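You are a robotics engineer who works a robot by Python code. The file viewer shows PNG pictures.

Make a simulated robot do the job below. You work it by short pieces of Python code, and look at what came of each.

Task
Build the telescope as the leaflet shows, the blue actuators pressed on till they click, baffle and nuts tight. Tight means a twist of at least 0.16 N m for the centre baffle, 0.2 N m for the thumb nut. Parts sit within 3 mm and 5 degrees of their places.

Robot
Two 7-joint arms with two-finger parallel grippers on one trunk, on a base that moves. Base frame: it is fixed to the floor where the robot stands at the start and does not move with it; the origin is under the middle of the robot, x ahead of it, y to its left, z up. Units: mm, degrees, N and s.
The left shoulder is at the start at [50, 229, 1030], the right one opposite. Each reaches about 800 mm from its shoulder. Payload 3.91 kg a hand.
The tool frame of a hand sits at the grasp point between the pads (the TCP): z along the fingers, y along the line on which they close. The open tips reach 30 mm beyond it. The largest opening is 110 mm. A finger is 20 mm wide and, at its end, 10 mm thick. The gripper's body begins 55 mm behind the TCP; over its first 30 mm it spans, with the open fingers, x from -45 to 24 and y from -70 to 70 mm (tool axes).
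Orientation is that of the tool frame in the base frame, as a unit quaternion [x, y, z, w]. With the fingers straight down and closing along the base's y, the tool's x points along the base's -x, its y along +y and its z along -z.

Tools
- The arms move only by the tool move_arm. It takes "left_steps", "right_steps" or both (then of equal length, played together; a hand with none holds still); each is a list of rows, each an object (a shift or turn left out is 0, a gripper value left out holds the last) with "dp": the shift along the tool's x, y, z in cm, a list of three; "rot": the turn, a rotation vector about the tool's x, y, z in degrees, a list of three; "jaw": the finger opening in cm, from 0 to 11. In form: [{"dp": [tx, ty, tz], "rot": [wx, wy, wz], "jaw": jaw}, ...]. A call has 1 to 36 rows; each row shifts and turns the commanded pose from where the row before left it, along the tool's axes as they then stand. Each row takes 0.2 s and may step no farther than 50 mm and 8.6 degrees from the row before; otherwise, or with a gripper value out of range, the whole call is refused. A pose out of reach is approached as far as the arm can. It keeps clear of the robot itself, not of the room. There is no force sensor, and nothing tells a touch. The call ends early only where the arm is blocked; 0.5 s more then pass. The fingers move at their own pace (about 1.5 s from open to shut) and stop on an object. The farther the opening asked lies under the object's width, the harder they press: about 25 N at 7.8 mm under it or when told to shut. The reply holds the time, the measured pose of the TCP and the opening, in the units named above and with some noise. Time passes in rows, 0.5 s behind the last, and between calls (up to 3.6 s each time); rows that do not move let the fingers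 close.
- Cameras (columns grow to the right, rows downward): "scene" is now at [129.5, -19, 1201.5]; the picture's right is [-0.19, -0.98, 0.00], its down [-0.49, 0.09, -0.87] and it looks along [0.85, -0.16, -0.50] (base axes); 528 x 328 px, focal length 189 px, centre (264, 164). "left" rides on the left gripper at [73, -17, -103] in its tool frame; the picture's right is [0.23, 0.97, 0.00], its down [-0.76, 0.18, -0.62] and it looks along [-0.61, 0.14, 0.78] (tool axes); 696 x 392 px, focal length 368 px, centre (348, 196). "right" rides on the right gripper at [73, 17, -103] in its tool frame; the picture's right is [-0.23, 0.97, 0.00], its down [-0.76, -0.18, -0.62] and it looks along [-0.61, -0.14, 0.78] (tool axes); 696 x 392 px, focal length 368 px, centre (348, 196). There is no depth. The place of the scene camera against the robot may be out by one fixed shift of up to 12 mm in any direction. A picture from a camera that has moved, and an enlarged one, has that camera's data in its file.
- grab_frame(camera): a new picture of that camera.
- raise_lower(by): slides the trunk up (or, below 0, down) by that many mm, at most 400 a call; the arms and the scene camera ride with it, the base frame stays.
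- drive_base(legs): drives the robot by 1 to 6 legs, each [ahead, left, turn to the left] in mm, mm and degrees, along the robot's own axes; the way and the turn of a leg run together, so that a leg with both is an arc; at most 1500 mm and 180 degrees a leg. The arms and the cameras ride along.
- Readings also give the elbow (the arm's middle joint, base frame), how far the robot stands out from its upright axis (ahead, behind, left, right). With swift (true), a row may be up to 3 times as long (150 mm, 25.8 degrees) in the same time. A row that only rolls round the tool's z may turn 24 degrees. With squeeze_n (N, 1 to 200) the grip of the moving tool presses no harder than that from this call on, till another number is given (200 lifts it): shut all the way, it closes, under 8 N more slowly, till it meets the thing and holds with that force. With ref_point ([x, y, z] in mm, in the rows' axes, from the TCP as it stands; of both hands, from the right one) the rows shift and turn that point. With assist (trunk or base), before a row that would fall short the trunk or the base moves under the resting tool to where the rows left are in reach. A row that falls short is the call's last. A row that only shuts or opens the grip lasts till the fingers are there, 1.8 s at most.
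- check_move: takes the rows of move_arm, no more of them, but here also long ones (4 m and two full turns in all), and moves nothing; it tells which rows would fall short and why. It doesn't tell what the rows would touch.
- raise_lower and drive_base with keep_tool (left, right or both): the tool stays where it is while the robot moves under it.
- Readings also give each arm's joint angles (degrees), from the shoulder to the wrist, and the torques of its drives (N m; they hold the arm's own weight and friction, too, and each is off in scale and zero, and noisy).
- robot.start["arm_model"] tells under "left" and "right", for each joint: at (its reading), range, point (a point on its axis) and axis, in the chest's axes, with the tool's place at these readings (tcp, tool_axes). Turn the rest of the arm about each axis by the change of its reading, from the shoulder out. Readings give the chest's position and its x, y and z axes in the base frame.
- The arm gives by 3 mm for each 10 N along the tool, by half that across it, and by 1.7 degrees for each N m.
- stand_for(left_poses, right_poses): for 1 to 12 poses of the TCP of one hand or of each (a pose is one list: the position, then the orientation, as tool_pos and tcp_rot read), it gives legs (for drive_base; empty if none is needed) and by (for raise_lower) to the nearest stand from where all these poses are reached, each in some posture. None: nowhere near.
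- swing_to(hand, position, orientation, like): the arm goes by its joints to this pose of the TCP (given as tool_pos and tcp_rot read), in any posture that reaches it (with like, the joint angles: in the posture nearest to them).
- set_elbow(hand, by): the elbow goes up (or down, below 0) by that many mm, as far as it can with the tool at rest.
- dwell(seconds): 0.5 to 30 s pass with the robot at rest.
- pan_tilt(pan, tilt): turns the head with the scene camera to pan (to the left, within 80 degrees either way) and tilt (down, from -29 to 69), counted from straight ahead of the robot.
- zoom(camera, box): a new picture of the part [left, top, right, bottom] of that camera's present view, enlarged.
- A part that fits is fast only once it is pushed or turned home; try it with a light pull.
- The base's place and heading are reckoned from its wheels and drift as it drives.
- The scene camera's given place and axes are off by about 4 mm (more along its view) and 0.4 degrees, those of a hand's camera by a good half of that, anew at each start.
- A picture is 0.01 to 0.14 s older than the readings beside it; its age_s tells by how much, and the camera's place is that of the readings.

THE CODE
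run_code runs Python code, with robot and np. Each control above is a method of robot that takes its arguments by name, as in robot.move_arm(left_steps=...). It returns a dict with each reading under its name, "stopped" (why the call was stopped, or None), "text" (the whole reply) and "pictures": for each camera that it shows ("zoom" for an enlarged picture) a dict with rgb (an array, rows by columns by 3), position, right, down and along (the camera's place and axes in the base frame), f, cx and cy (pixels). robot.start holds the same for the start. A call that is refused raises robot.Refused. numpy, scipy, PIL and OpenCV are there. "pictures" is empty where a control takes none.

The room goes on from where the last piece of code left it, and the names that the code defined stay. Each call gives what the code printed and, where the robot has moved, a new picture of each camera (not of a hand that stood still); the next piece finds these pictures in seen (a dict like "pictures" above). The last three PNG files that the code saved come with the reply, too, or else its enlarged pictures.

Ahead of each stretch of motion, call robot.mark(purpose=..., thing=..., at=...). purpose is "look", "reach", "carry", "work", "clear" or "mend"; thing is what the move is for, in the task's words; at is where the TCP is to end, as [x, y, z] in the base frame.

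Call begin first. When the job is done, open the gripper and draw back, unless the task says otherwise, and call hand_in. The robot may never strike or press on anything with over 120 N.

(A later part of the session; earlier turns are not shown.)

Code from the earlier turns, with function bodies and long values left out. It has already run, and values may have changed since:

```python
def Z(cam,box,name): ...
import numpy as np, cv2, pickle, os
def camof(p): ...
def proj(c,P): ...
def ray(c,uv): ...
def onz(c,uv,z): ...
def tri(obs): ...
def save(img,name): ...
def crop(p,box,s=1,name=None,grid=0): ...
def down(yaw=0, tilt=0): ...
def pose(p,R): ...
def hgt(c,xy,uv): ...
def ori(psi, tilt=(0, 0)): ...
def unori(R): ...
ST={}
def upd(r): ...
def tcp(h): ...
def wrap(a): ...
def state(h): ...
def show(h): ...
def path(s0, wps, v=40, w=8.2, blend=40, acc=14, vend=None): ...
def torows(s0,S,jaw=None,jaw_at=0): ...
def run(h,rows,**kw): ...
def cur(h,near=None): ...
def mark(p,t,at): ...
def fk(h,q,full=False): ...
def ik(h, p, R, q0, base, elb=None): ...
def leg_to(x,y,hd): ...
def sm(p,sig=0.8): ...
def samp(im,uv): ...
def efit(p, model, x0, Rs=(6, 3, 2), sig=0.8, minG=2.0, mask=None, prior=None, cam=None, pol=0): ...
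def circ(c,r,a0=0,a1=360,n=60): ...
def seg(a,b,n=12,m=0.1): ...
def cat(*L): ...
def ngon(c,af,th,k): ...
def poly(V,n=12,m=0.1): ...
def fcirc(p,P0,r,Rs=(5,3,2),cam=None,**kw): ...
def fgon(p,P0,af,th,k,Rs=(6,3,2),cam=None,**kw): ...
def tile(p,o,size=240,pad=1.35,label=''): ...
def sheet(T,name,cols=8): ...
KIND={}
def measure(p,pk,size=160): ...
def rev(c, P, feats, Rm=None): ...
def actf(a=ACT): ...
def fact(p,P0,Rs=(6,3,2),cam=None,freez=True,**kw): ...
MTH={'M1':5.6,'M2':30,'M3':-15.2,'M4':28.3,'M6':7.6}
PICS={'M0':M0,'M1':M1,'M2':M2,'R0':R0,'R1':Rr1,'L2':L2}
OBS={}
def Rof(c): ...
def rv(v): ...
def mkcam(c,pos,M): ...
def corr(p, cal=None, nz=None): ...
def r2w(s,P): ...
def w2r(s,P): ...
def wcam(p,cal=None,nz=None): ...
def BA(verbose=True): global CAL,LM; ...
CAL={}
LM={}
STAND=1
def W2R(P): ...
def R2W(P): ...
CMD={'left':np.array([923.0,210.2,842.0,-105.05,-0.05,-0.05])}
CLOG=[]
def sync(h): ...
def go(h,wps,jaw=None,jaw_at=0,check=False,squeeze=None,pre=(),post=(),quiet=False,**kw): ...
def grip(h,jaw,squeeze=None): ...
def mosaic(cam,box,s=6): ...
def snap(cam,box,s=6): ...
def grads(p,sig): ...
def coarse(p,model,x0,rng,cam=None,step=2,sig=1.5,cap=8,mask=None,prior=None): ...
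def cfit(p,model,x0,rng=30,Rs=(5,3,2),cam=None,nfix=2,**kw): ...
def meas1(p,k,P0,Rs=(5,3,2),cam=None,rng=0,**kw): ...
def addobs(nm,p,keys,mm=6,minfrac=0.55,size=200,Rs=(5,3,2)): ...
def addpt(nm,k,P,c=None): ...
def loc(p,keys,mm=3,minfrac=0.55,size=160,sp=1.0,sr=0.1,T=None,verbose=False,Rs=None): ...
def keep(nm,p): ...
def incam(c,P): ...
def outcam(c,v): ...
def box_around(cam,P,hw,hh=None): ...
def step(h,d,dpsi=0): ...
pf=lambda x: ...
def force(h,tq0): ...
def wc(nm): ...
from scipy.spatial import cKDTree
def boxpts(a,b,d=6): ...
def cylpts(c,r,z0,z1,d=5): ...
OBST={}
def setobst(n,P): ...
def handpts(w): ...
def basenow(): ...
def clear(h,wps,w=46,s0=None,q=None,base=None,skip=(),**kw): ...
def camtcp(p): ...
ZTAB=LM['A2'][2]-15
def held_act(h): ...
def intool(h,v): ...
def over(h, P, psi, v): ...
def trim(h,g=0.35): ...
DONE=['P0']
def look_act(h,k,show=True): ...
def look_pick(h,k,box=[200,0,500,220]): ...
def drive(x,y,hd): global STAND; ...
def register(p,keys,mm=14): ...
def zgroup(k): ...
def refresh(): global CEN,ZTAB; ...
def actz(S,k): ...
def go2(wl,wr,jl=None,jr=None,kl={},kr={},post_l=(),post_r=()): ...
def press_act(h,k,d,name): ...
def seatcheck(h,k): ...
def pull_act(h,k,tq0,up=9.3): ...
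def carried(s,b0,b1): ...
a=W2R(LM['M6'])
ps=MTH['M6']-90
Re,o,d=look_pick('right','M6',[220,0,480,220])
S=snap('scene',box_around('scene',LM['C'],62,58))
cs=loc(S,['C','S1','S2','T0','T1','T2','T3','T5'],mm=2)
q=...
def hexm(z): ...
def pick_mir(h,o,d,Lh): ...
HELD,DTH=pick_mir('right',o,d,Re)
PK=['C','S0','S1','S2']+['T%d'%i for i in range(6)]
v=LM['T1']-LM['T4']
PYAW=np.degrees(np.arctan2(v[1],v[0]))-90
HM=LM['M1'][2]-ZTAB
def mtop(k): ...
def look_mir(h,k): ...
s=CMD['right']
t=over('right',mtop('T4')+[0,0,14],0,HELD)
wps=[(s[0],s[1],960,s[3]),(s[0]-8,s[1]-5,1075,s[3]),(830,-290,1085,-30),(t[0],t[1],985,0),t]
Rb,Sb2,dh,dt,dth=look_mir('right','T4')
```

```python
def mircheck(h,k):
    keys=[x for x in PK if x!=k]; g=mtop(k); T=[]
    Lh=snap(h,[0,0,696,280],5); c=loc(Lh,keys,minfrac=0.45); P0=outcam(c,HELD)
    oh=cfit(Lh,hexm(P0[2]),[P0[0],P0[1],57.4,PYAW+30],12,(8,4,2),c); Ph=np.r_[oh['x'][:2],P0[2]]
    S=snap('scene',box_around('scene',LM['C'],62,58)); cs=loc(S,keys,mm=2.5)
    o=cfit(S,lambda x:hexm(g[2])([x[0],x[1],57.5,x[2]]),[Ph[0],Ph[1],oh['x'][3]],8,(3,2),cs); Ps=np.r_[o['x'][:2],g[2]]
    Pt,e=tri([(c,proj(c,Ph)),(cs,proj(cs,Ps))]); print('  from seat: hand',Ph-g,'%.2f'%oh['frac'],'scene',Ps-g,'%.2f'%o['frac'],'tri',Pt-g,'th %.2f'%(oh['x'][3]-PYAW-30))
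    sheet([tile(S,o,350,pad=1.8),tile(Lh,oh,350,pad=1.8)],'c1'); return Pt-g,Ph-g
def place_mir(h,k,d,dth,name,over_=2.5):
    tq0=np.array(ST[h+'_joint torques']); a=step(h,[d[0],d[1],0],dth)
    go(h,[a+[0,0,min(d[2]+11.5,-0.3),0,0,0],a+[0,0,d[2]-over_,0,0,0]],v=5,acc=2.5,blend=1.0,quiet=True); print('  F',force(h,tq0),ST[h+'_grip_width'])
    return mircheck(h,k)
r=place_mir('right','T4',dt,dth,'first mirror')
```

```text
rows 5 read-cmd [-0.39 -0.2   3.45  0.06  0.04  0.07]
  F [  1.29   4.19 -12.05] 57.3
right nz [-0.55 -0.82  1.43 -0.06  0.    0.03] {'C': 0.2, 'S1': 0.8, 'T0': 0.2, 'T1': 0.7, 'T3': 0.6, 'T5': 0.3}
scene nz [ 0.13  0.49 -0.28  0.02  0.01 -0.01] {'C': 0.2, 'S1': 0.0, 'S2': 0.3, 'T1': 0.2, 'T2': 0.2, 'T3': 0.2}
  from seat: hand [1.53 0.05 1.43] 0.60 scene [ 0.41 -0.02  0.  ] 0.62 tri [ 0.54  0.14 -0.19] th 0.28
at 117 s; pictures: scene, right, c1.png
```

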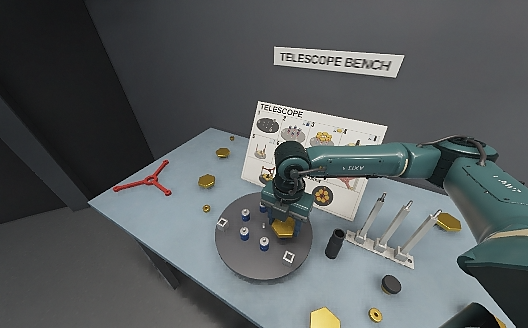

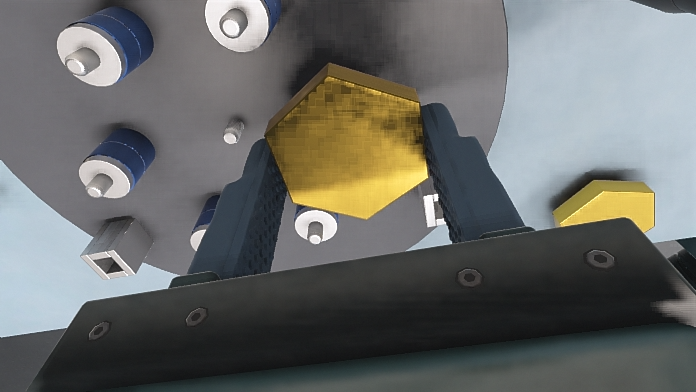

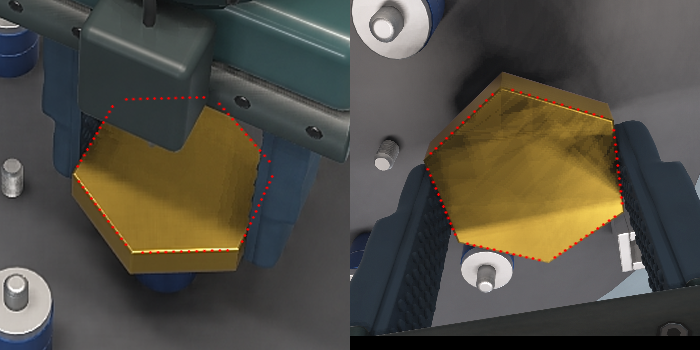

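```python
def release_mir(h,k,name):
    s=CMD[h]; mark('clear',name,[s[0],s[1],970]); run(h,[{'jaw':7.0}])
    OBST.pop('aP'+k[1]); setobst('m'+k,cylpts(LM[k],31,874,887)); PK.remove(k)
    n='U'+k[1]; KIND[n]=('g',57.5,886,6); MTH[n]=PYAW+30; LM[n]=mtop(k)
s=CMD['right']; a=W2R(LM['M5']); ps=MTH['M5']+30
wps=[(s[0],s[1],975,0),(830,-290,1075,15),(975,-515,1065,45),(a[0],a[1],950,ps),(a[0],a[1],868,ps)]
q=clear('right',wps,78,blend=[40,80,70,30]); clear('right',[(a[0],a[1],838,ps)],78,s0=wps[-1],q=q)
release_mir('right','T4','first mirror')
mark('reach','second mirror',[a[0],a[1],838])
go('right',wps,blend=[40,80,70,30],jaw=78,jaw_at=4); trim('right')
Re,o,d=look_pick('right','M5',[220,0,480,220])
def survey(new):
    S=snap('scene',box_around('scene',LM['C'],62,58)); cs=loc(S,PK,mm=2); T=[]
    for n in new:
        q=meas1(S,n,LM[n],cam=cs,Rs=(3,2),rng=6); print(n,'off',(q['P']-mtop('T'+n[1]))[:2],'af %.2f th %.2f frac %.2f'%(q['x'][2],q['x'][3]-PYAW-30,q['frac']))
        if q['frac']>0.7: LM[n]=q['P']; MTH[n]=q['x'][3]; PK.append(n) if n not in PK else None
    save(S['rgb'],'c2'); return S
S=survey(['U4'])
```

```text
clear(hand,arm): {'post0': (37, 47), 'post1': (43, 46), 'M5': (14, 999), 'S2': (37, 999), 'aP3': (33, 999), 'aP5': (32, 999), 'aP4': (27, 999)} ikerr 0.0 j7 -30..121 elbz 1101 q [  82.  104. -103.   80.  -84.   70.  -30.] rows 21
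clear(hand,arm): {'M5': (3, 999)} ikerr 0.0 j7 -31..-30 elbz 1155 q [  81.  102. -108.   78.  -82.   64.  -31.] rows 3
right t 122.4 p [1045.5 -586.2  868.4] psi 54.87 tilt [-0.1  -0.05] w 78.3 q [79.1, 104.5, -101.2, 80.0, -83.3, 69.0, -30.2] elb [783.2, -688.2, 1162.0] tq [1.7, 2.57, 5.9, -0.17, -0.12, -0.2, 0.0] stop None
  rows 21 read-cmd [-1.23  0.43  0.4   0.1  -0.1  -0.05]
M5 seen-expected [-0.52 -0.62] [57.56 24.81] 1.00 part-tcp [  1.28   0.91 -44.73]
scene nz [ 0.15  0.33 -0.11  0.03  0.03 -0.02] {'C': 0.1, 'S0': 0.3, 'S1': 0.2, 'S2': 0.2, 'T0': 0.0, 'T1': 0.1, 'T2': 0.2, 'T3': 0.1, 'T5': 0.3}
U4 off [ 0.32 -0.02] af 57.31 th 0.35 frac 1.00
at 122 s; pictures: scene, right, c1.png, c2.png
```

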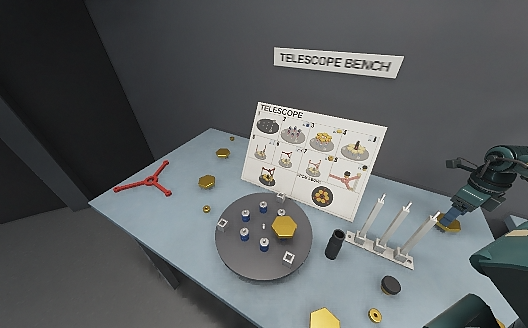

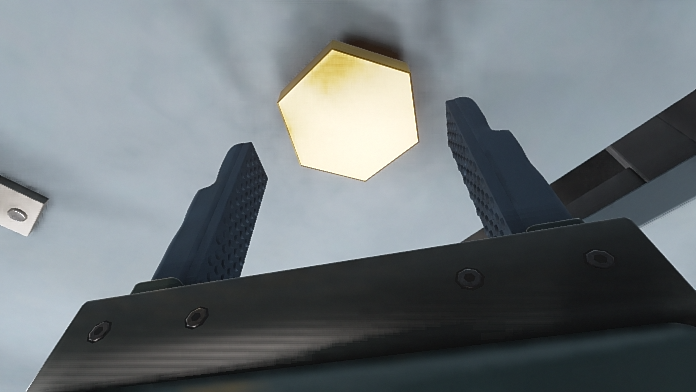

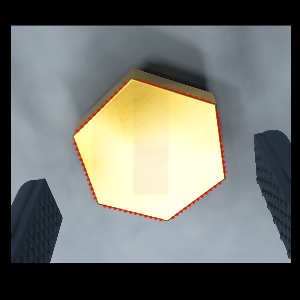

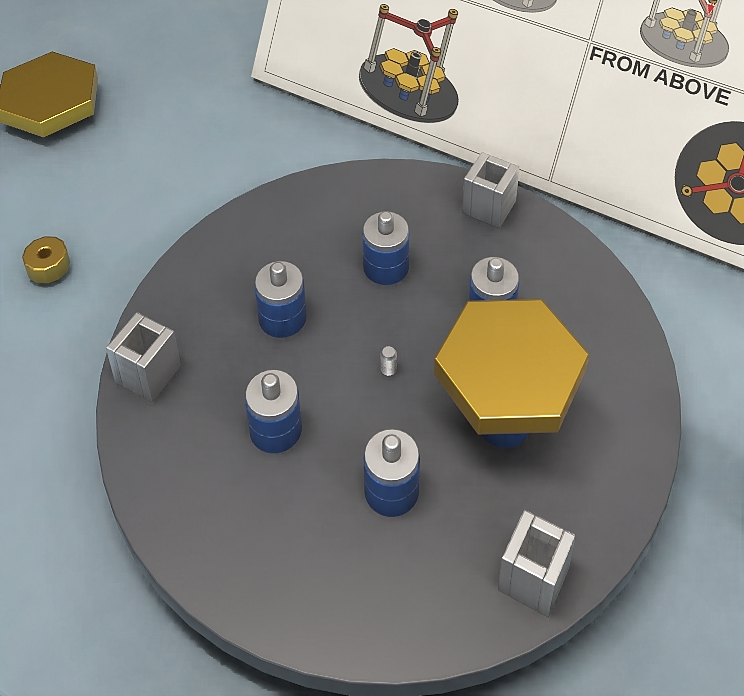

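```python
PICS['Rf']=Re; OBS['Rf']={'M5':o}
HELD,DTH=pick_mir('right',o,d,Re); OBST.pop('M5')
assert 56<ST['right_grip_width']<58.5
s=CMD['right']; t=over('right',mtop('T5')+[0,0,15],60+PYAW-DTH,HELD)
wps=[(s[0],s[1],950,s[3]),(975,-515,1080,56),(840,-290,1085,58),(t[0],t[1],985,t[3]),t]
clear('right',wps,58,blend=[30,70,80,40])
mark('carry','second mirror',t-[0,0,15,0])
go('right',wps,blend=[30,70,80,40]); trim('right')
Rb,Sb2,dh,dt,dth=look_mir('right','T5')
```

```text
dpsi -0.0054407875144519835
  rows 4 read-cmd [ 1.12 -1.13 -0.61  0.07 -0.01 -0.14]
56.9
held in tool [ 0.16 -0.05 15.54] af 57.54 dth -0.05 frac 0.93
clear(hand,arm): {'post0': (51, 43), 'post1': (53, 42), 'post2': (59, 44), 'S0': (41, 999), 'aP0': (34, 999), 'aP5': (20, 999), 'mT4': (11, 999)} ikerr 0.0 j7 -30..50 elbz 1096 q [  73.   50.  -78.  110. -101.   93.   50.] rows 22
right t 129.3 p [ 807.8 -138.4  918.3] psi 59.84 tilt [-0.3  -0.17] w 56.9 q [70.5, 49.3, -74.9, 109.6, -101.9, 94.6, 49.1] elb [887.7, -427.9, 1087.7] tq [12.59, 1.51, 6.47, 1.75, -0.19, -0.12, -0.03] stop None
  rows 22 read-cmd [ 1.43  2.18  1.51 -0.02 -0.3  -0.17]
right nz [-1.   -0.16  0.59 -0.01  0.04 -0.  ] {'C': 0.1}
scene nz [-0.02  0.35 -0.13  0.03  0.02 -0.01] {'C': 0.2, 'S1': 0.1, 'S2': 0.1, 'T0': 0.1, 'T1': 0.2, 'T2': 0.2, 'T3': 0.1, 'U4': 0.1}
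to seat: hand [  0.38   0.07 -13.23] 0.83 af 56.37 scene [ -1.28   0.1  -13.23] 0.64 tri [ -0.23   0.03 -14.17] 0.45 dth 0.14 0.53
at 129 s; pictures: scene, right, c1.png
```

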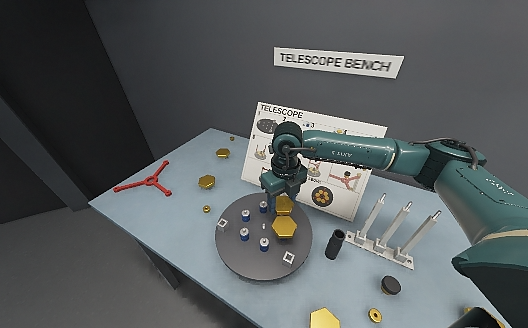

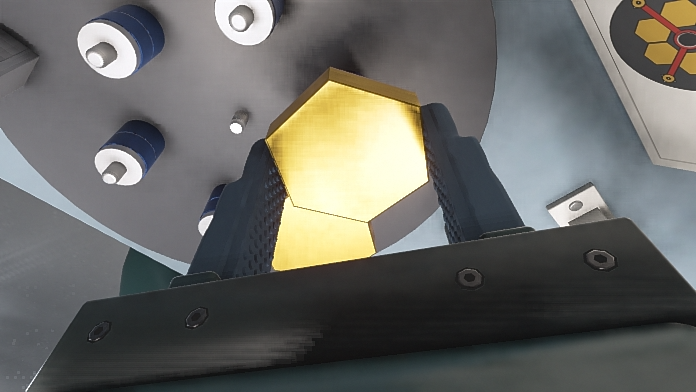

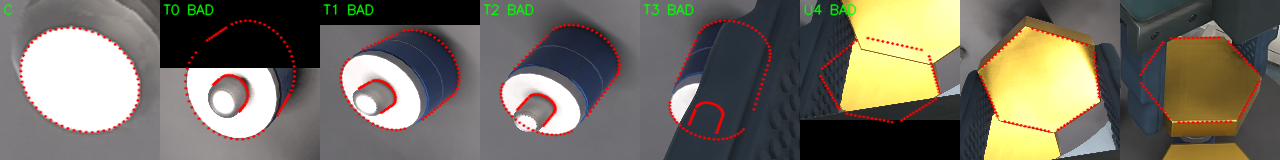

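```python
s_=open('/workdir/lib4.py').read().replace("inl=np.abs(r)<1.0","inl=np.abs(r)<max(1.0,0.14*c['f']/np.mean((P-c['position'])@c['along']))")
open('/workdir/lib4.py','w').write(s_); exec(s_)
r=place_mir('right','T5',dt,dth+0.1,'second mirror',1.5)
```

```text
rows 5 read-cmd [ 0.86  1.09  1.35 -0.25 -0.04 -0.15]
  F [-0.12  1.42 -4.65] 56.9
right nz [-0.73  0.2  -0.42 -0.01 -0.02  0.02] {'C': 0.6, 'T0': 0.8, 'T1': 0.6, 'T2': 0.4}
scene nz [ 0.09  0.38 -0.27  0.04  0.02 -0.02] {'C': 0.2, 'S1': 0.1, 'S2': 0.4, 'T0': 0.1, 'T1': 0.2, 'T2': 0.3, 'T3': 0.2, 'U4': 0.6}
  from seat: hand [0.17 0.06 1.02] 1.00 scene [-0.01 -0.5   0.  ] 0.65 tri [-0.17 -0.46  0.13] th -0.09
at 131 s; pictures: scene, right, c1.png
```

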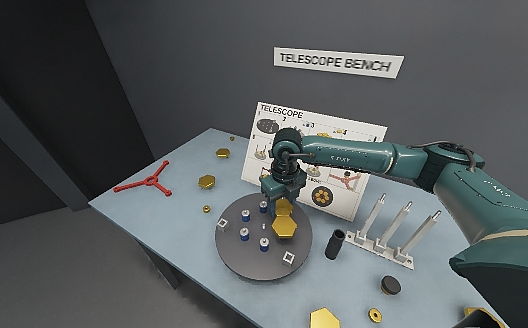

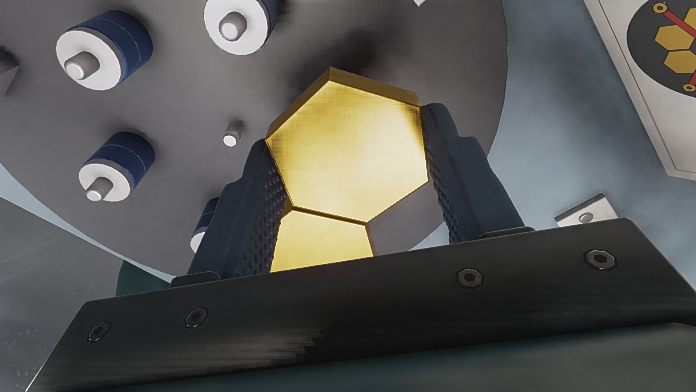

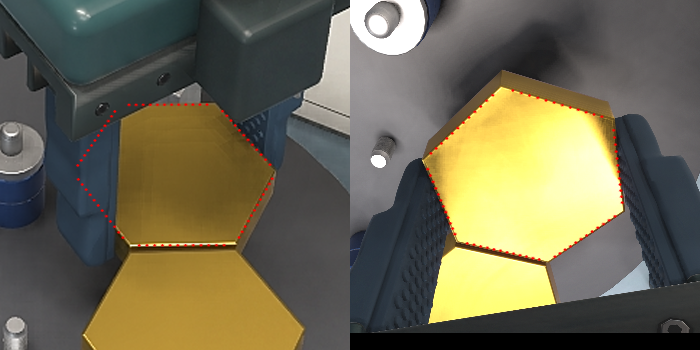

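```python
release_mir('right','T5','second mirror')
s=CMD['right']; go('right',[(s[0],s[1],1020,s[3])],quiet=True)
mark('reach','third mirror',[735,-381,1020])
drive(372,-72,-15); upd(robot.pan_tilt(pan=8,tilt=42)); print(CMD)
M6=snap('scene',[60,100,480,300]); register(M6,['S1','S2','U4','M3'],mm=16)
save(M6['rgb'][::2,::2],'c1')
```

```text
rows 5 read-cmd [-0.14  0.09 -1.5   0.16 -0.2  -0.12]
[362.9 -76.2 -12.9] None [530.0, 295.0, 596.0, 518.0] [363.7, -76.5, 1158.1]
{'left': array([ 787.2 ,  202.6 , 1034.9 ,   16.91,    0.29,   -0.42]), 'right': array([ 734.7 , -373.9 , 1020.3 ,   -3.44,   -0.35,   -0.1 ])}
S1 [-0.55 -1.94] 1.00
S2 [ 0.79 -1.8 ] 1.00
U4 [ 0.63 -1.38] 1.00
M3 [ 1.46 -2.12] 1.00
stand [ 1.01 -6.29 -0.48] [-0.08 -0.15  0.01 -0.02  0.09  0.04 -0.03  0.12 -0.11]
at 137 s; pictures: scene, right, left, c1.png
```

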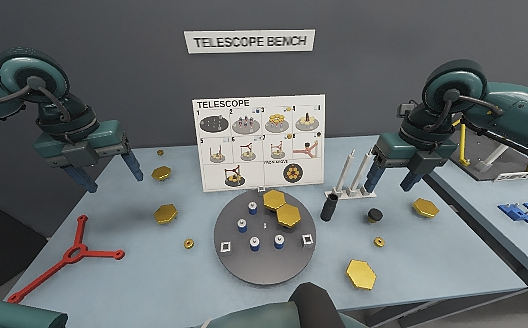

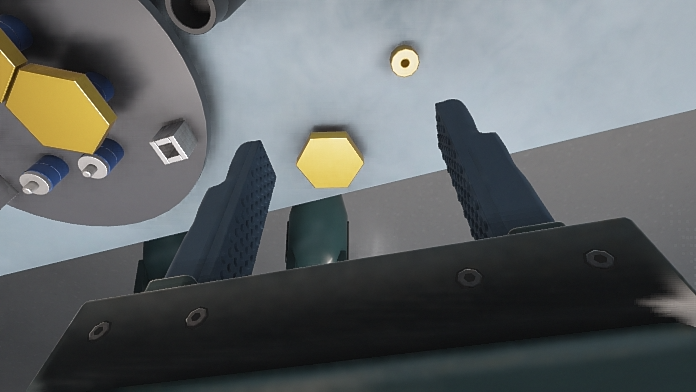

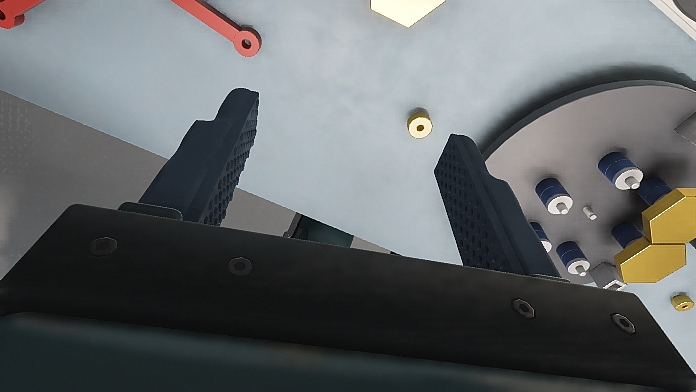

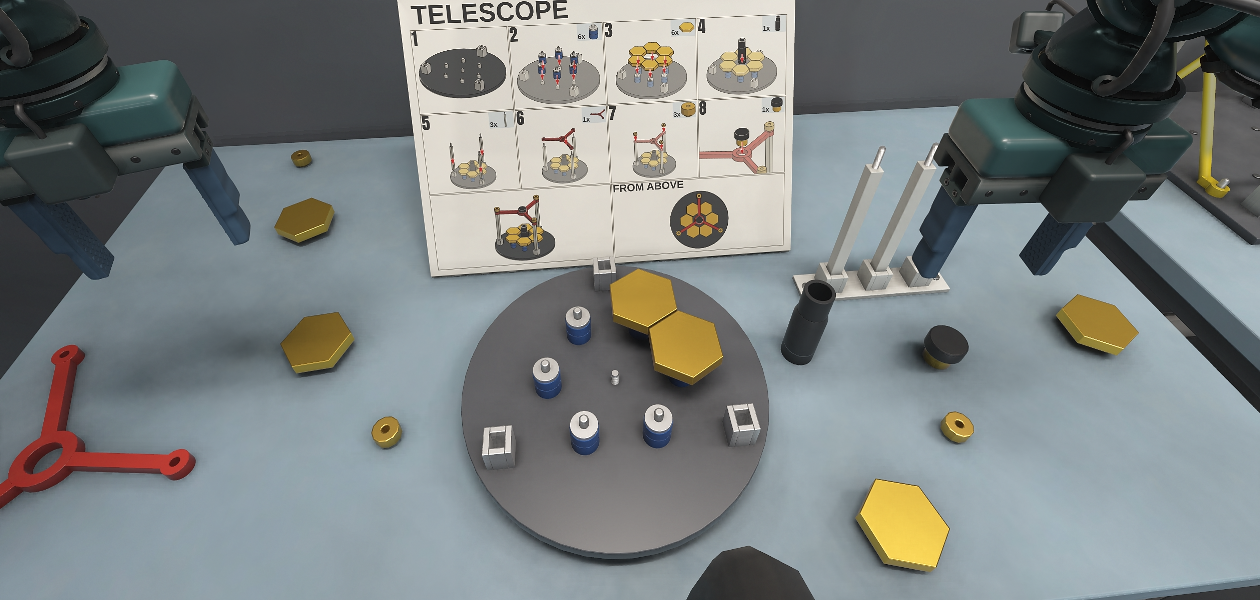

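```python
LM['U5']=mtop('T5')
T=addobs('M6',M6,['C','S1','S2','T0','T1','T2','T3','U4','U5','M1','M2','M3','M4','N1','N2','N3','B','D','H1','H2'],mm=2,Rs=(3,2),size=100)
L12=snap('left',[220,0,696,300]); T+=addobs('L12',L12,['N1','H1','T0','T1','C'],mm=5,size=100)
R12=snap('right',[0,20,440,220]); T+=addobs('R12',R12,['N2','M3','S2','T2','T3','U4'],mm=5,size=100); sheet(T,'c1',16)
BA(False); refresh(); PK.append('U5'); MTH['U5']=OBS['M6']['U5']['x'][3]
for n in('U4','U5'): print(n,LM[n]-mtop('T'+n[1]),MTH[n]-PYAW-30)
al=W2R(LM['M2']); ar=W2R(LM['M4']); yaw=-CAL['stand%d'%STAND][5]
wl=[(al[0]-10,al[1],935,yaw),(al[0],al[1],868,MTH['M2']-30+yaw)]; wr=[(760,-560,1000,35),(ar[0],ar[1],930,MTH['M4']+30+yaw),(ar[0],ar[1],868,MTH['M4']+30+yaw)]
clear('left',wl,78); clear('right',wr,78)
```

```text
C [ 755.4  -117.96    2.96] [ 0.06 -0.04] 0.10 1.00
S1 [698.07 -18.37  21.96  -0.05] [-0.06 -0.14] 0.16 1.00
S2 [ 697.55 -217.32   21.99    0.07] [ 0.05 -0.04] 0.13 1.00
T0 [807.85 -87.9 ] [ 0.13 -0.07] 0.13 0.96
T1 [755.54 -57.52] [-0.   -0.08] 0.17 0.96
T2 [703.07 -87.61] [-0.03 -0.1 ] 0.17 0.94
T3 [ 702.92 -148.08] [ 0.06 -0.12] 0.15 0.96
U4 [ 755.62 -178.37   57.51   30.08] [0.15 0.02] 0.34 1.00
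U5 [ 807.51 -148.82   57.65   29.91] [-0.07 -0.52] 0.28 1.00
M1 [837.05 172.97  57.27   5.54] [0.27 0.22] 0.32 0.96
M2 [1017.06  238.34   57.85   29.93] [-0.14  0.32] 0.19 0.83
M3 [ 622.02 -330.42   56.85  -15.21] [0.   0.07] 0.12 1.00
M4 [ 781.05 -617.28   58.2    28.32] [ 0.35 -0.09] 0.27 1.00
N1 [739.08  88.06   3.67] [-0.06 -0.1 ] 0.27 0.97
N2 [ 694.4  -420.42    3.58] [ 0.24 -0.1 ] 0.27 1.00
N3 [1151.56  285.5     3.13] [-0.24  0.34] 0.18 1.00
B [ 789.37 -307.4    10.52] [ 0.19 -0.11] 0.21 1.00
D [ 767.73 -444.39   17.08] [ 0.24 -0.23] 0.39 0.70
H1 [729.31 263.45   4.06] [0.06 0.11] 0.16 1.00
H2 [849.49 422.12   3.97] [-0.2   0.42] 0.19 1.00
N1 [740.6   88.34   3.81] [1.46 0.17] 0.46 0.75
H1 [730.38 262.66   4.36] [ 1.13 -0.68] 0.12 1.00
T0 [809.36 -86.6 ] [1.64 1.23] 0.38 0.83
T1 [757.32 -56.63] [1.78 0.82] 0.31 0.81
C [ 757.28 -116.54    2.95] [1.94 1.38] 0.09 1.00
N2 [ 694.36 -420.01    3.46] [0.2  0.31] 0.41 0.72
M3 [ 622.49 -330.18   56.93  -15.36] [0.48 0.31] 0.17 0.89
S2 [ 697.66 -217.01   22.15   -0.24] [0.16 0.27] 0.31 0.75
T2 [703.41 -86.78] [0.3  0.74] 0.42 0.87
T3 [ 703.18 -147.45] [0.32 0.51] 0.47 0.80
U4 [ 755.39 -177.75   57.55   30.14] [-0.08  0.64] 0.47 0.94
scene [-0.83 -2.6   6.41 -0.09  0.04  0.11] +- [1.   1.98 1.65 0.03 0.05 0.04]
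shift [ 0.31 -0.1   2.06 -5.47  4.75  0.  ] +- [0.77 0.77 2.6  0.83 0.85 0.01]
left [-1.47  0.38  0.72 -0.04 -0.12  0.04] +- [0.41 0.83 1.   0.09 0.07 0.06]
right [-1.82 -1.69 -2.3   0.11  0.26 -0.04] +- [0.38 0.82 1.   0.07 0.07 0.06]
stand0 [-0.77 -0.63  0.04 -0.   -0.   -0.01] +- [0.72 0.77 0.25 0.02 0.02 0.05]
stand1 [-0.  0.  0. -0.  0.  0.] +- [0. 0. 0. 0. 0. 0.]
stand2 [ 0.39 -5.65 -0.1   0.    0.01 -0.11] +- [0.66 0.64 0.23 0.03 0.03 0.05]
stand3 [ 1.05 -7.56 -0.09  0.02  0.01 -0.13] +- [0.84 0.81 0.24 0.03 0.03 0.05]
stand4 [ 0.89 -5.94  0.07 -0.    0.   -0.5 ] +- [0.61 0.58 0.24 0.03 0.03 0.06]
M6 rms 0.33 [ 0.07 -0.07 -0.15 -0.01  0.   -0.01] []
L12 rms 0.29 [-0.43  0.2   0.77 -0.05  0.03 -0.08] []
R12 rms 0.30 [ 0.08  0.09  0.07 -0.07  0.05  0.05] []
U4 [0.09 0.06 0.24] 0.35232810364149714
U5 [-0.35 -0.45  0.24] 0.09473342861583589
clear(hand,arm): {'M2': (15, 999)} ikerr 0.0 j7 15..66 elbz 1120 q [ 80.  49. -93.  50. -88.  78.  15.] rows 10
clear(hand,arm): {'M4': (15, 999)} ikerr 0.0 j7 -59..46 elbz 1100 q [ 71.  55. -79.  68. -98.  82. -59.] rows 11
at 137 s; pictures: c1.png
```

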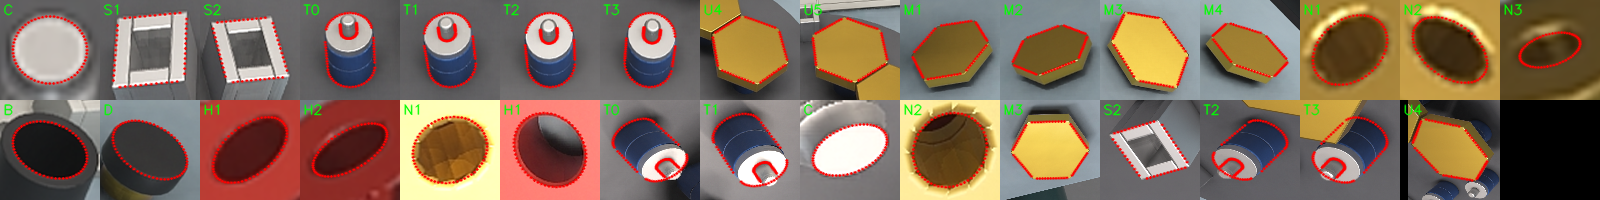

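```python
mark('reach','third and fourth mirror',[al[0],al[1],838])
go2(wl,wr,jl=78,jr=78)
Le,ol,dl=look_pick('left','M2',[220,0,480,220]); tl=tile(Le,ol,300)
Re,or_,dr=look_pick('right','M4',[220,0,480,220]); sheet([tl,tile(Re,or_,300)],'c1')
PICS['Le']=Le; OBS['Le']={'M2':ol}; PICS['Rg']=Re; OBS['Rg']={'M4':or_}
```

```text
left t 139.8 p [1013.8  247.1  867.8] psi 0.34 tilt [-0.23  0.11] w 78.2 q [79.7, 48.7, -92.0, 50.0, -88.7, 78.2, 14.7] elb [722.4, 298.9, 1119.4] tq [15.89, 2.89, 5.44, -0.93, -0.09, -0.08, -0.05] stop None
  read-cmd [ 0.67  0.87 -0.2  -0.16 -0.23  0.11]
right t 139.8 p [ 784.5 -611.5  866.9] psi 58.82 tilt [0.2  0.11] w 78.3 q [70.3, 54.5, -76.6, 67.2, -99.2, 83.2, -60.1] elb [487.7, -586.0, 1097.1] tq [13.36, 3.43, 5.8, 1.61, -0.13, -0.16, 0.03] stop None
  read-cmd [ 0.64 -0.64 -1.1   0.02  0.2   0.11]
M2 seen-expected [0.46 0.74] [57.09 29.9 ] 0.67 part-tcp [  1.21   0.66 -44.4 ]
M4 seen-expected [ 0.11 -0.89] [57.75 28.08] 1.00 part-tcp [  0.07   2.59 -44.32]
at 140 s; pictures: scene, right, left, c1.png
```

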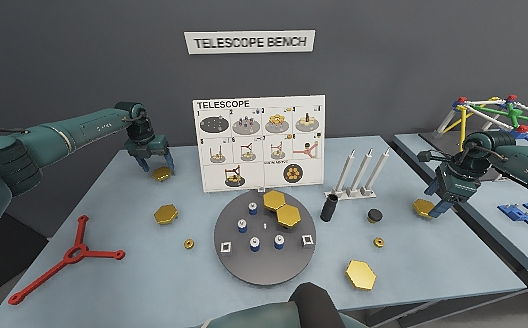

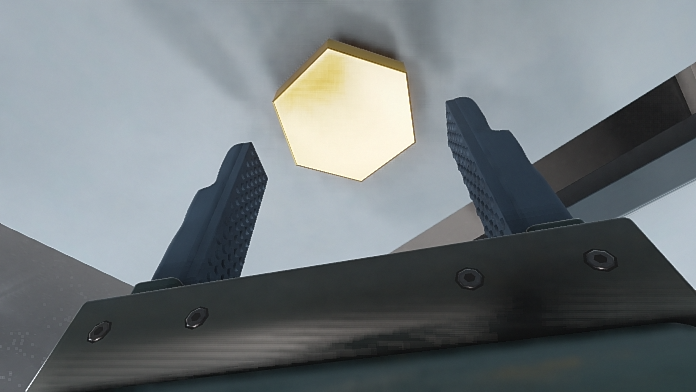

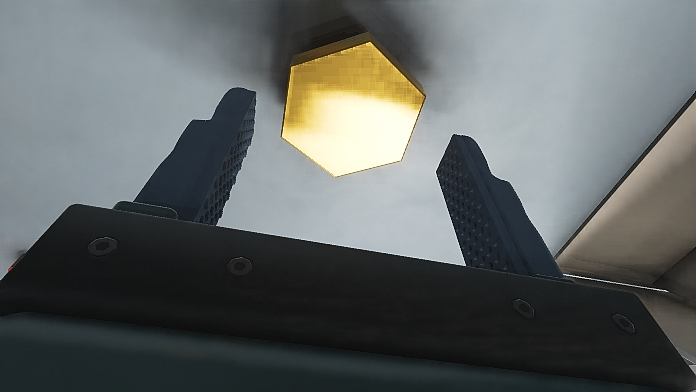

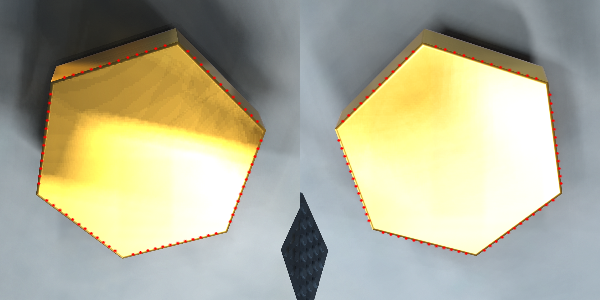

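```python
def mirwps(h,o,d,Lh):
    P,R=camtcp(Lh); psi=unori(R)[0]; dpsi=(o['x'][3]+30-psi+30)%60-30
    return [step(h,[d[0],d[1],-9],dpsi),step(h,[d[0],d[1],d[2]+15.5],dpsi)]
def held_mir(h):
    Lh=snap(h,[220,50,480,260]); c=Lh['wc']=wcam(Lh); P,R=camtcp(Lh); z=LM['M1'][2]
    q=cfit(Lh,hexm(z),[P[0],P[1],57.5,unori(R)[0]-30],40,(8,4,2),c); Pc=np.r_[q['x'][:2],z]
    dth=(q['x'][3]+30-unori(R)[0]+30)%60-30
    print(h,ST[h+'_grip_width'],'held in tool',R.inv().apply(Pc-P),'af %.2f dth %.2f frac %.2f'%(q['x'][2],dth,q['frac']))
    return incam(c,Pc),dth
k=dict(v=16,acc=8,blend=6); wl=mirwps('left',ol,dl,Le); wr=mirwps('right',or_,dr,Re)
print(len(path(CMD['left'],wl,**k)),len(path(CMD['right'],wr,**k)))
go2(wl,wr,kl=k,kr=k,post_l=[{'jaw':0}],post_r=[{'jaw':0}])
HH={'left':held_mir('left'),'right':held_mir('right')}; OBST.pop('M2'); OBST.pop('M4')
assert 56<ST['right_grip_width']<58.5 and 56<ST['left_grip_width']<58.5
HELD,DTH=HH['left']; s=CMD['left']; t=over('left',mtop('T0')+[0,0,15.5],-60+PYAW-DTH+yaw,HELD)
wps=[(s[0],s[1],915,s[3]),(840,150,965,-30),(t[0],t[1],965,t[3]),t]
clear('left',wps,58,blend=[30,90,30])
mark('carry','third mirror',t-[0,0,15,0])
go('left',wps,blend=[30,90,30]); trim('left')
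Lb,Sb,dh,dt,dth=look_mir('left','T0')
```

```text
3 3
left t 142.3 p [1015.1  247.6  838.1] psi 0.80 tilt [-0.12  0.11] w 57.4 q [76.5, 46.8, -91.9, 46.7, -88.4, 75.1, 13.6] elb [726.0, 291.6, 1104.4] tq [15.94, 2.76, 5.3, -0.97, -0.01, 0.01, -0.06] stop None
  read-cmd [ 0.52  0.4  -0.93  0.18 -0.04  0.07]
right t 142.3 p [ 783.6 -609.9  836.9] psi 58.41 tilt [0.2  0.11] w 57.2 q [67.3, 53.4, -77.1, 65.8, -99.8, 79.6, -59.6] elb [488.4, -583.7, 1086.1] tq [13.76, 3.07, 5.77, 1.48, -0.1, -0.07, 0.0] stop None
  read-cmd [-0.56 -1.4  -1.89 -0.05  0.13  0.07]
left 57.4 held in tool [ 0.86  0.09 15.52] af 57.04 dth 0.23 frac 0.74
right 57.2 held in tool [ 0.46 -0.12 14.07] af 57.52 dth -0.16 frac 0.96
clear(hand,arm): {'S0': (40, 999), 'aP0': (19, 999), 'aP1': (32, 999), 'mT4': (36, 999), 'mT5': (12, 999)} ikerr 0.0 j7 14..28 elbz 1111 q [ 85.  31. -93. 103. -95.  85.  25.] rows 16
left t 145.9 p [805.2 -81.1 917.8] psi -59.75 tilt [0.17 0.3 ] w 57.4 q [85.0, 31.5, -92.6, 104.0, -95.2, 86.2, 25.9] elb [762.6, 216.6, 1129.7] tq [14.63, 1.04, 8.0, -0.21, -0.04, -0.04, -0.04] stop None
  rows 16 read-cmd [-0.9  -0.58  0.67  0.17  0.17  0.3 ]
left nz [-0.81  0.9   0.49  0.05 -0.01 -0.08] {'C': 0.7, 'T3': 0.1, 'U5': 0.7}
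scene nz [ 0.05 -0.04 -0.05  0.01  0.01 -0.02] {'C': 0.3, 'S1': 0.2, 'S2': 0.4, 'T1': 0.1, 'T2': 0.3, 'T3': 0.3, 'U4': 0.4, 'U5': 0.6}
to seat: hand [  2.6    1.1  -15.14] 0.79 af 57.44 scene [  2.67   1.33 -15.14] 0.57 tri [  2.62   1.23 -15.15] 0.11 dth -0.03 -0.09
at 146 s; pictures: scene, right, left, c1.png
```

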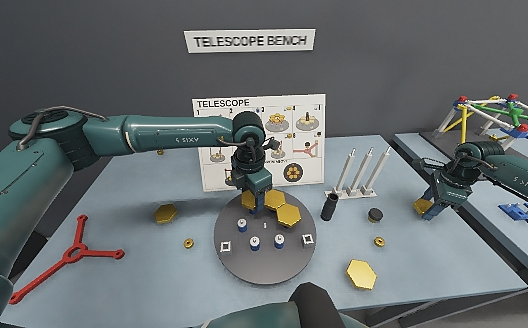

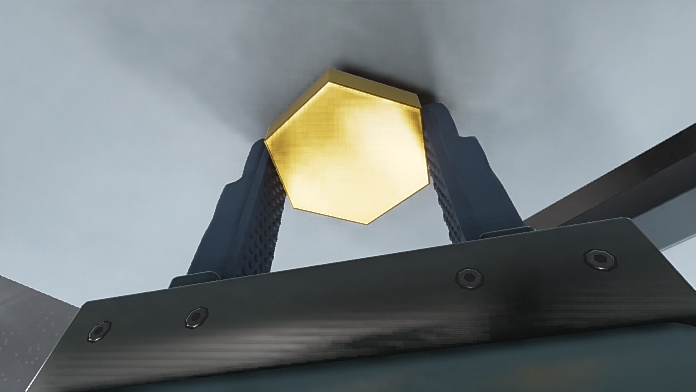

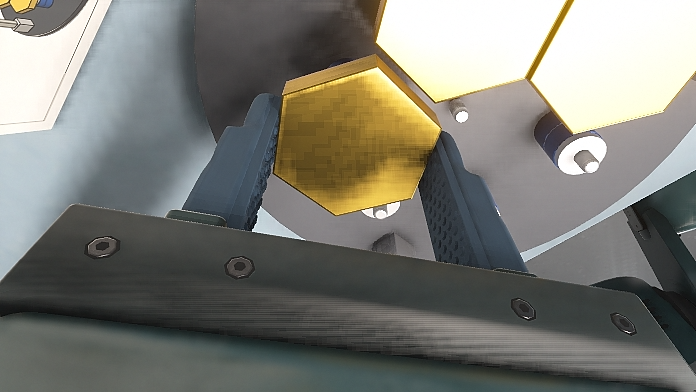

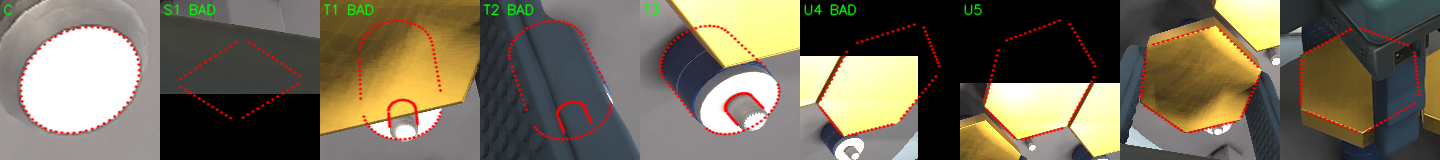

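```python
r=place_mir('left','T0',dt,dth,'third mirror',1.8)
```

```text
rows 5 read-cmd [-0.71 -0.    2.69  0.14 -0.   -0.  ]
  F [ 2.59 -1.99 -6.91] 57.4
left nz [-1.06  1.04 -0.89 -0.05 -0.02 -0.1 ] {'C': 0.9, 'T1': 1.5, 'T3': 2.7, 'U4': 5.4, 'U5': 1.3}
scene nz [ 0.28 -0.11 -0.28  0.    0.01 -0.02] {'C': 0.4, 'S1': 0.2, 'S2': 0.4, 'T1': 0.1, 'T2': 0.3, 'T3': 0.3, 'U4': 0.5, 'U5': 0.3}
  from seat: hand [-0.05  0.42 -0.1 ] 0.76 scene [0.2  0.36 0.  ] 0.54 tri [0.07 0.33 0.16] th -0.05
at 147 s; pictures: scene, left, c1.png
```

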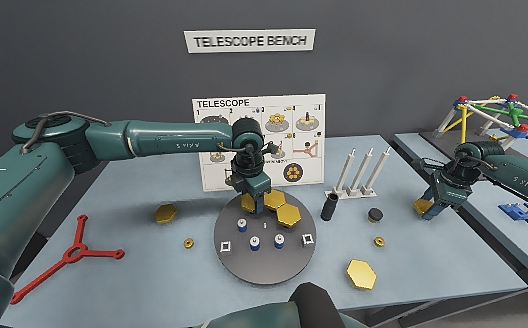

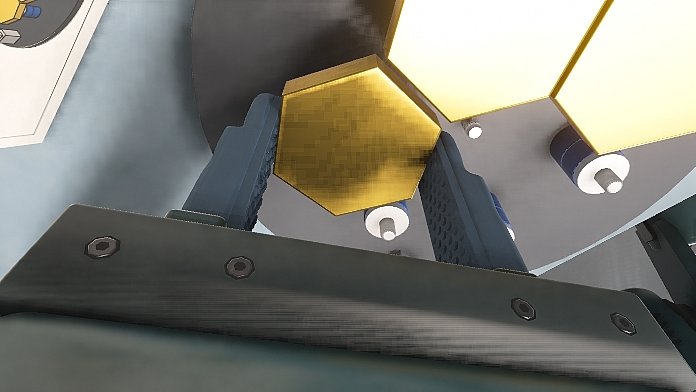

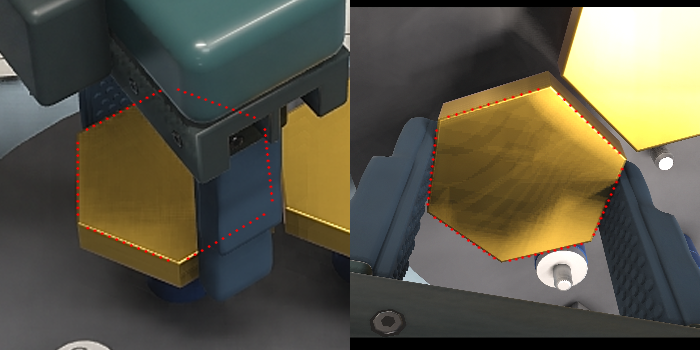

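```python
release_mir('left','T0','third mirror')
s=CMD['left']; al=W2R(LM['M1']); ps=MTH['M1']-30+yaw
wl=[(s[0],s[1],965,s[3]),(al[0]-5,al[1]-10,950,ps),(al[0],al[1],868,ps)]
HELD,DTH=HH['right']; s=CMD['right']; t=over('right',mtop('T3')+[0,0,17],120+PYAW-DTH+yaw,HELD)
wr=[(s[0],s[1],915,s[3]),(690,-440,975,85),(t[0],t[1],975,t[3]),t]
clear('left',wl,78,blend=[30,40]); clear('right',wr,58,blend=[30,90,30])
mark('carry','fourth mirror',t-[0,0,17,0])
Sl=path(CMD['left'],wl,blend=[30,40]); Sr=path(CMD['right'],wr,blend=[30,90,30]); print(len(Sl),len(Sr))
def go2(wl,wr,jl=None,jr=None,kl={},kr={},post_l=(),post_r=(),jal=0,jar=0):
    Sl=path(CMD['left'],wl,**kl); Sr=path(CMD['right'],wr,**kr)
    rl=torows(CMD['left'],Sl,jl,jal)+list(post_l); rr=torows(CMD['right'],Sr,jr,jar)+list(post_r); n=max(len(rl),len(rr))
    rl+=[{'dp':[0,0,0]}]*(n-len(rl)); rr+=[{'dp':[0,0,0]}]*(n-len(rr))
    HP=handpts(80); dm=999
    for i in range(n):
        a=Sl[min(max(i-1,0),len(Sl)-1)];b=Sr[min(i,len(Sr)-1)]; dm=min(dm,cKDTree(ori(a[3]).apply(HP)+a[:3]).query(ori(b[3]).apply(HP)+b[:3])[0].min())
        a=Sl[min(i,len(Sl)-1)];b=Sr[min(max(i-1,0),len(Sr)-1)]; dm=min(dm,cKDTree(ori(a[3]).apply(HP)+a[:3]).query(ori(b[3]).apply(HP)+b[:3])[0].min())
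    c=robot.check_move(left_steps=rl,right_steps=rr)['text']; print('hands apart %.0f'%dm)
    if 'every row is in reach' not in c or dm<50: print(c); raise RuntimeError('not run')
    r=upd(robot.move_arm(left_steps=rl,right_steps=rr)); CMD['left']=Sl[-1].copy(); CMD['right']=Sr[-1].copy()
    for h in('left','right'):
        e=cur(h,CMD[h][3])-CMD[h]; CLOG.append((h,CMD[h].copy(),e)); trim(h); print(h,'q',ST[h+'_joint angles'],'read-cmd',e,ST['stopped'])
    return r
go2(wl,wr,jl=78,jal=3,kl=dict(blend=[30,40]),kr=dict(blend=[30,90,30]))
S=survey(['U0'])
Le,ol,dl=look_pick('left','M1',[220,0,480,220])
Rb,Sb,dh,dt,dth=look_mir('right','T3')
```

```text
clear(hand,arm): {'M1': (15, 999), 'S0': (37, 999), 'aP1': (31, 999), 'mT4': (30, 999), 'mT5': (12, 999), 'mT0': (6, 999)} ikerr 0.0 j7 25..31 elbz 1128 q [ 79.  73. -95. 109. -98.  76.  27.] rows 12
clear(hand,arm): {'post2': (42, 116), 'S2': (39, 999), 'aP2': (33, 999), 'aP3': (20, 999), 'mT4': (11, 999), 'mT5': (35, 999)} ikerr 0.0 j7 -59..-36 elbz 1084 q [  76.   15.  -86.  110. -102.   95.  -39.] rows 18
12 18
hands apart 193
left q [80.3, 72.7, -97.0, 109.8, -98.4, 75.8, 27.3] read-cmd [-1.24  0.8  -0.7  -0.12  0.14  0.09] None
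right q [78.6, 14.6, -88.2, 109.7, -100.6, 92.9, -38.9] read-cmd [ 0.35 -0.57 -0.88  0.03 -0.2   0.11] None
scene nz [ 0.02  0.04 -0.14  0.01  0.01 -0.02] {'C': 0.1, 'S1': 0.1, 'S2': 0.2, 'T1': 0.2, 'T2': 0.3}
U0 off [0.94 0.38] af 56.76 th 0.19 frac 0.51
M1 seen-expected [-1.19 -0.41] [57.94  5.51] 0.97 part-tcp [  1.81   0.59 -45.07]
right nz [ 0.76  0.03  1.27  0.02 -0.    0.09] {'C': 1.6, 'S0': 1.6, 'S2': 0.4, 'U5': 1.5}
scene nz [ 0.02  0.04 -0.14  0.01  0.01 -0.02] {'C': 0.1, 'S1': 0.1, 'S2': 0.2, 'T1': 0.2, 'T2': 0.3}
to seat: hand [  0.77   0.13 -15.9 ] 0.75 af 57.15 scene [  1.4    1.09 -15.9 ] 0.54 tri [  0.36   1.38 -13.92] 0.00 dth -0.35 -0.24
at 152 s; pictures: scene, right, left, c2.png, c1.png
```

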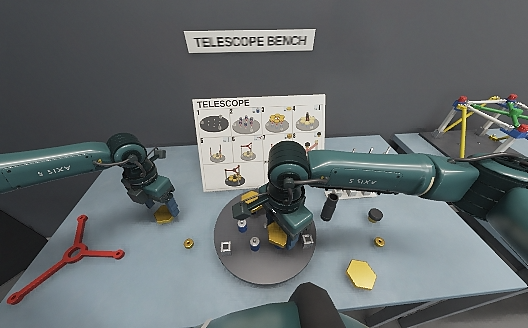

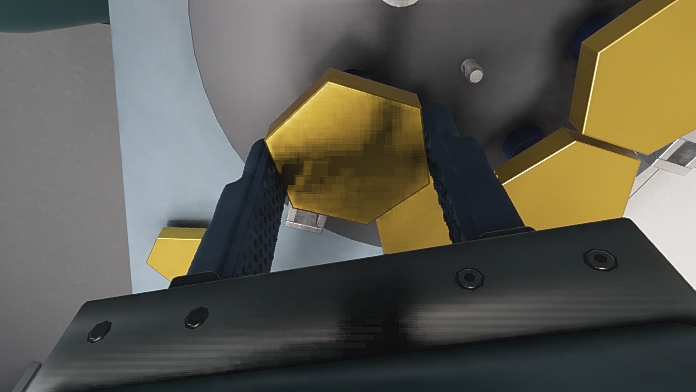

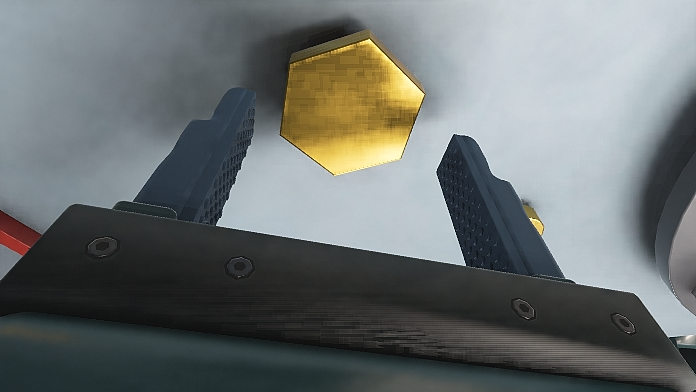

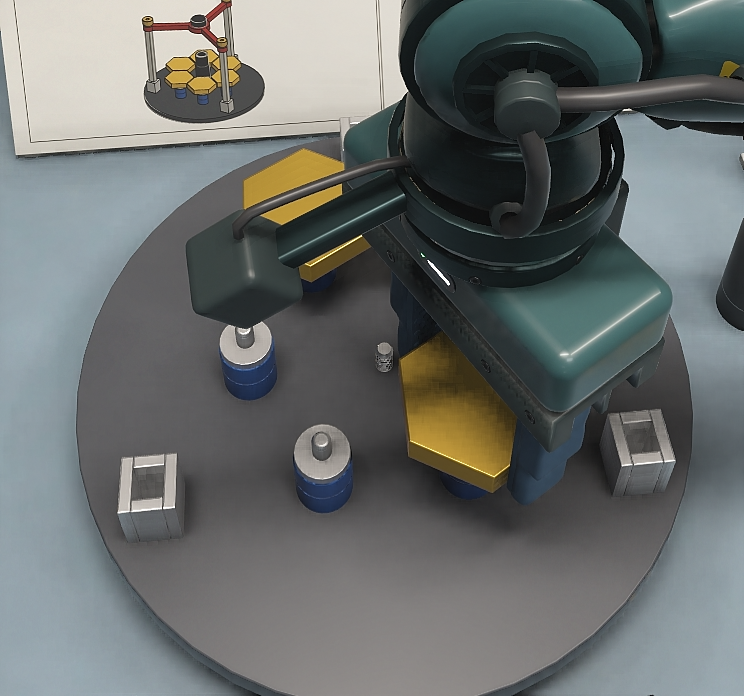

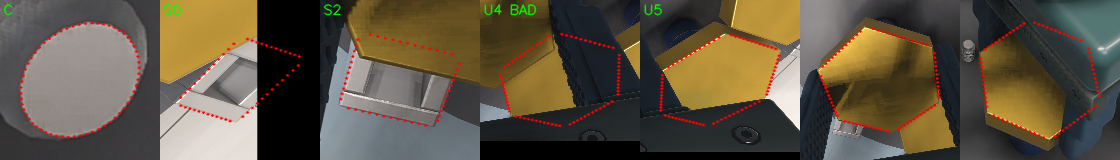

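```python
d=0.7*dt+0.3*dh; a=step('right',[d[0],d[1],0],dth); tq0=np.array(ST['right_joint torques'])
wr=[a+[0,0,d[2]+11.5,0,0,0],a+[0,0,d[2]-2.0,0,0,0]]; wl=mirwps('left',ol,dl,Le)
kr=dict(v=5,acc=2.5,blend=1.0); kl=dict(v=9,acc=4.5,blend=6); print(len(path(CMD['left'],wl,**kl)),len(path(CMD['right'],wr,**kr)))
go2(wl,wr,kl=kl,kr=kr,post_l=[{'jaw':0}]); print(force('right',tq0))
r=mircheck('right','T3'); HH['left']=held_mir('left'); OBST.pop('M1')
```

```text
5 5
hands apart 192
left q [76.9, 70.9, -98.2, 107.1, -100.6, 71.8, 27.3] read-cmd [ 0.38  0.43  0.41 -0.17  0.2   0.03] None
right q [77.3, 14.5, -89.6, 108.9, -102.4, 91.6, -38.9] read-cmd [-0.36  0.73  2.04 -0.04 -0.23  0.13] None
[ 0.49  1.79 -4.58]
right nz [-0.26  0.15  0.04  0.01  0.02 -0.02] {'C': 1.3, 'S2': 0.6, 'U5': 1.0}
scene nz [ 0.38 -0.09 -0.24  0.01  0.04  0.  ] {'C': 0.3, 'S0': 1.2, 'S1': 0.4, 'S2': 0.5, 'T2': 0.5}
  from seat: hand [ 0.28 -0.3   0.82] 0.76 scene [ 0.02 -0.6   0.  ] 0.58 tri [ 0.28 -0.73 -0.11] th -0.26
left 57.2 held in tool [-1.07 -0.2  15.93] af 57.76 dth 0.13 frac 0.92
at 154 s; pictures: scene, right, left, c1.png
```

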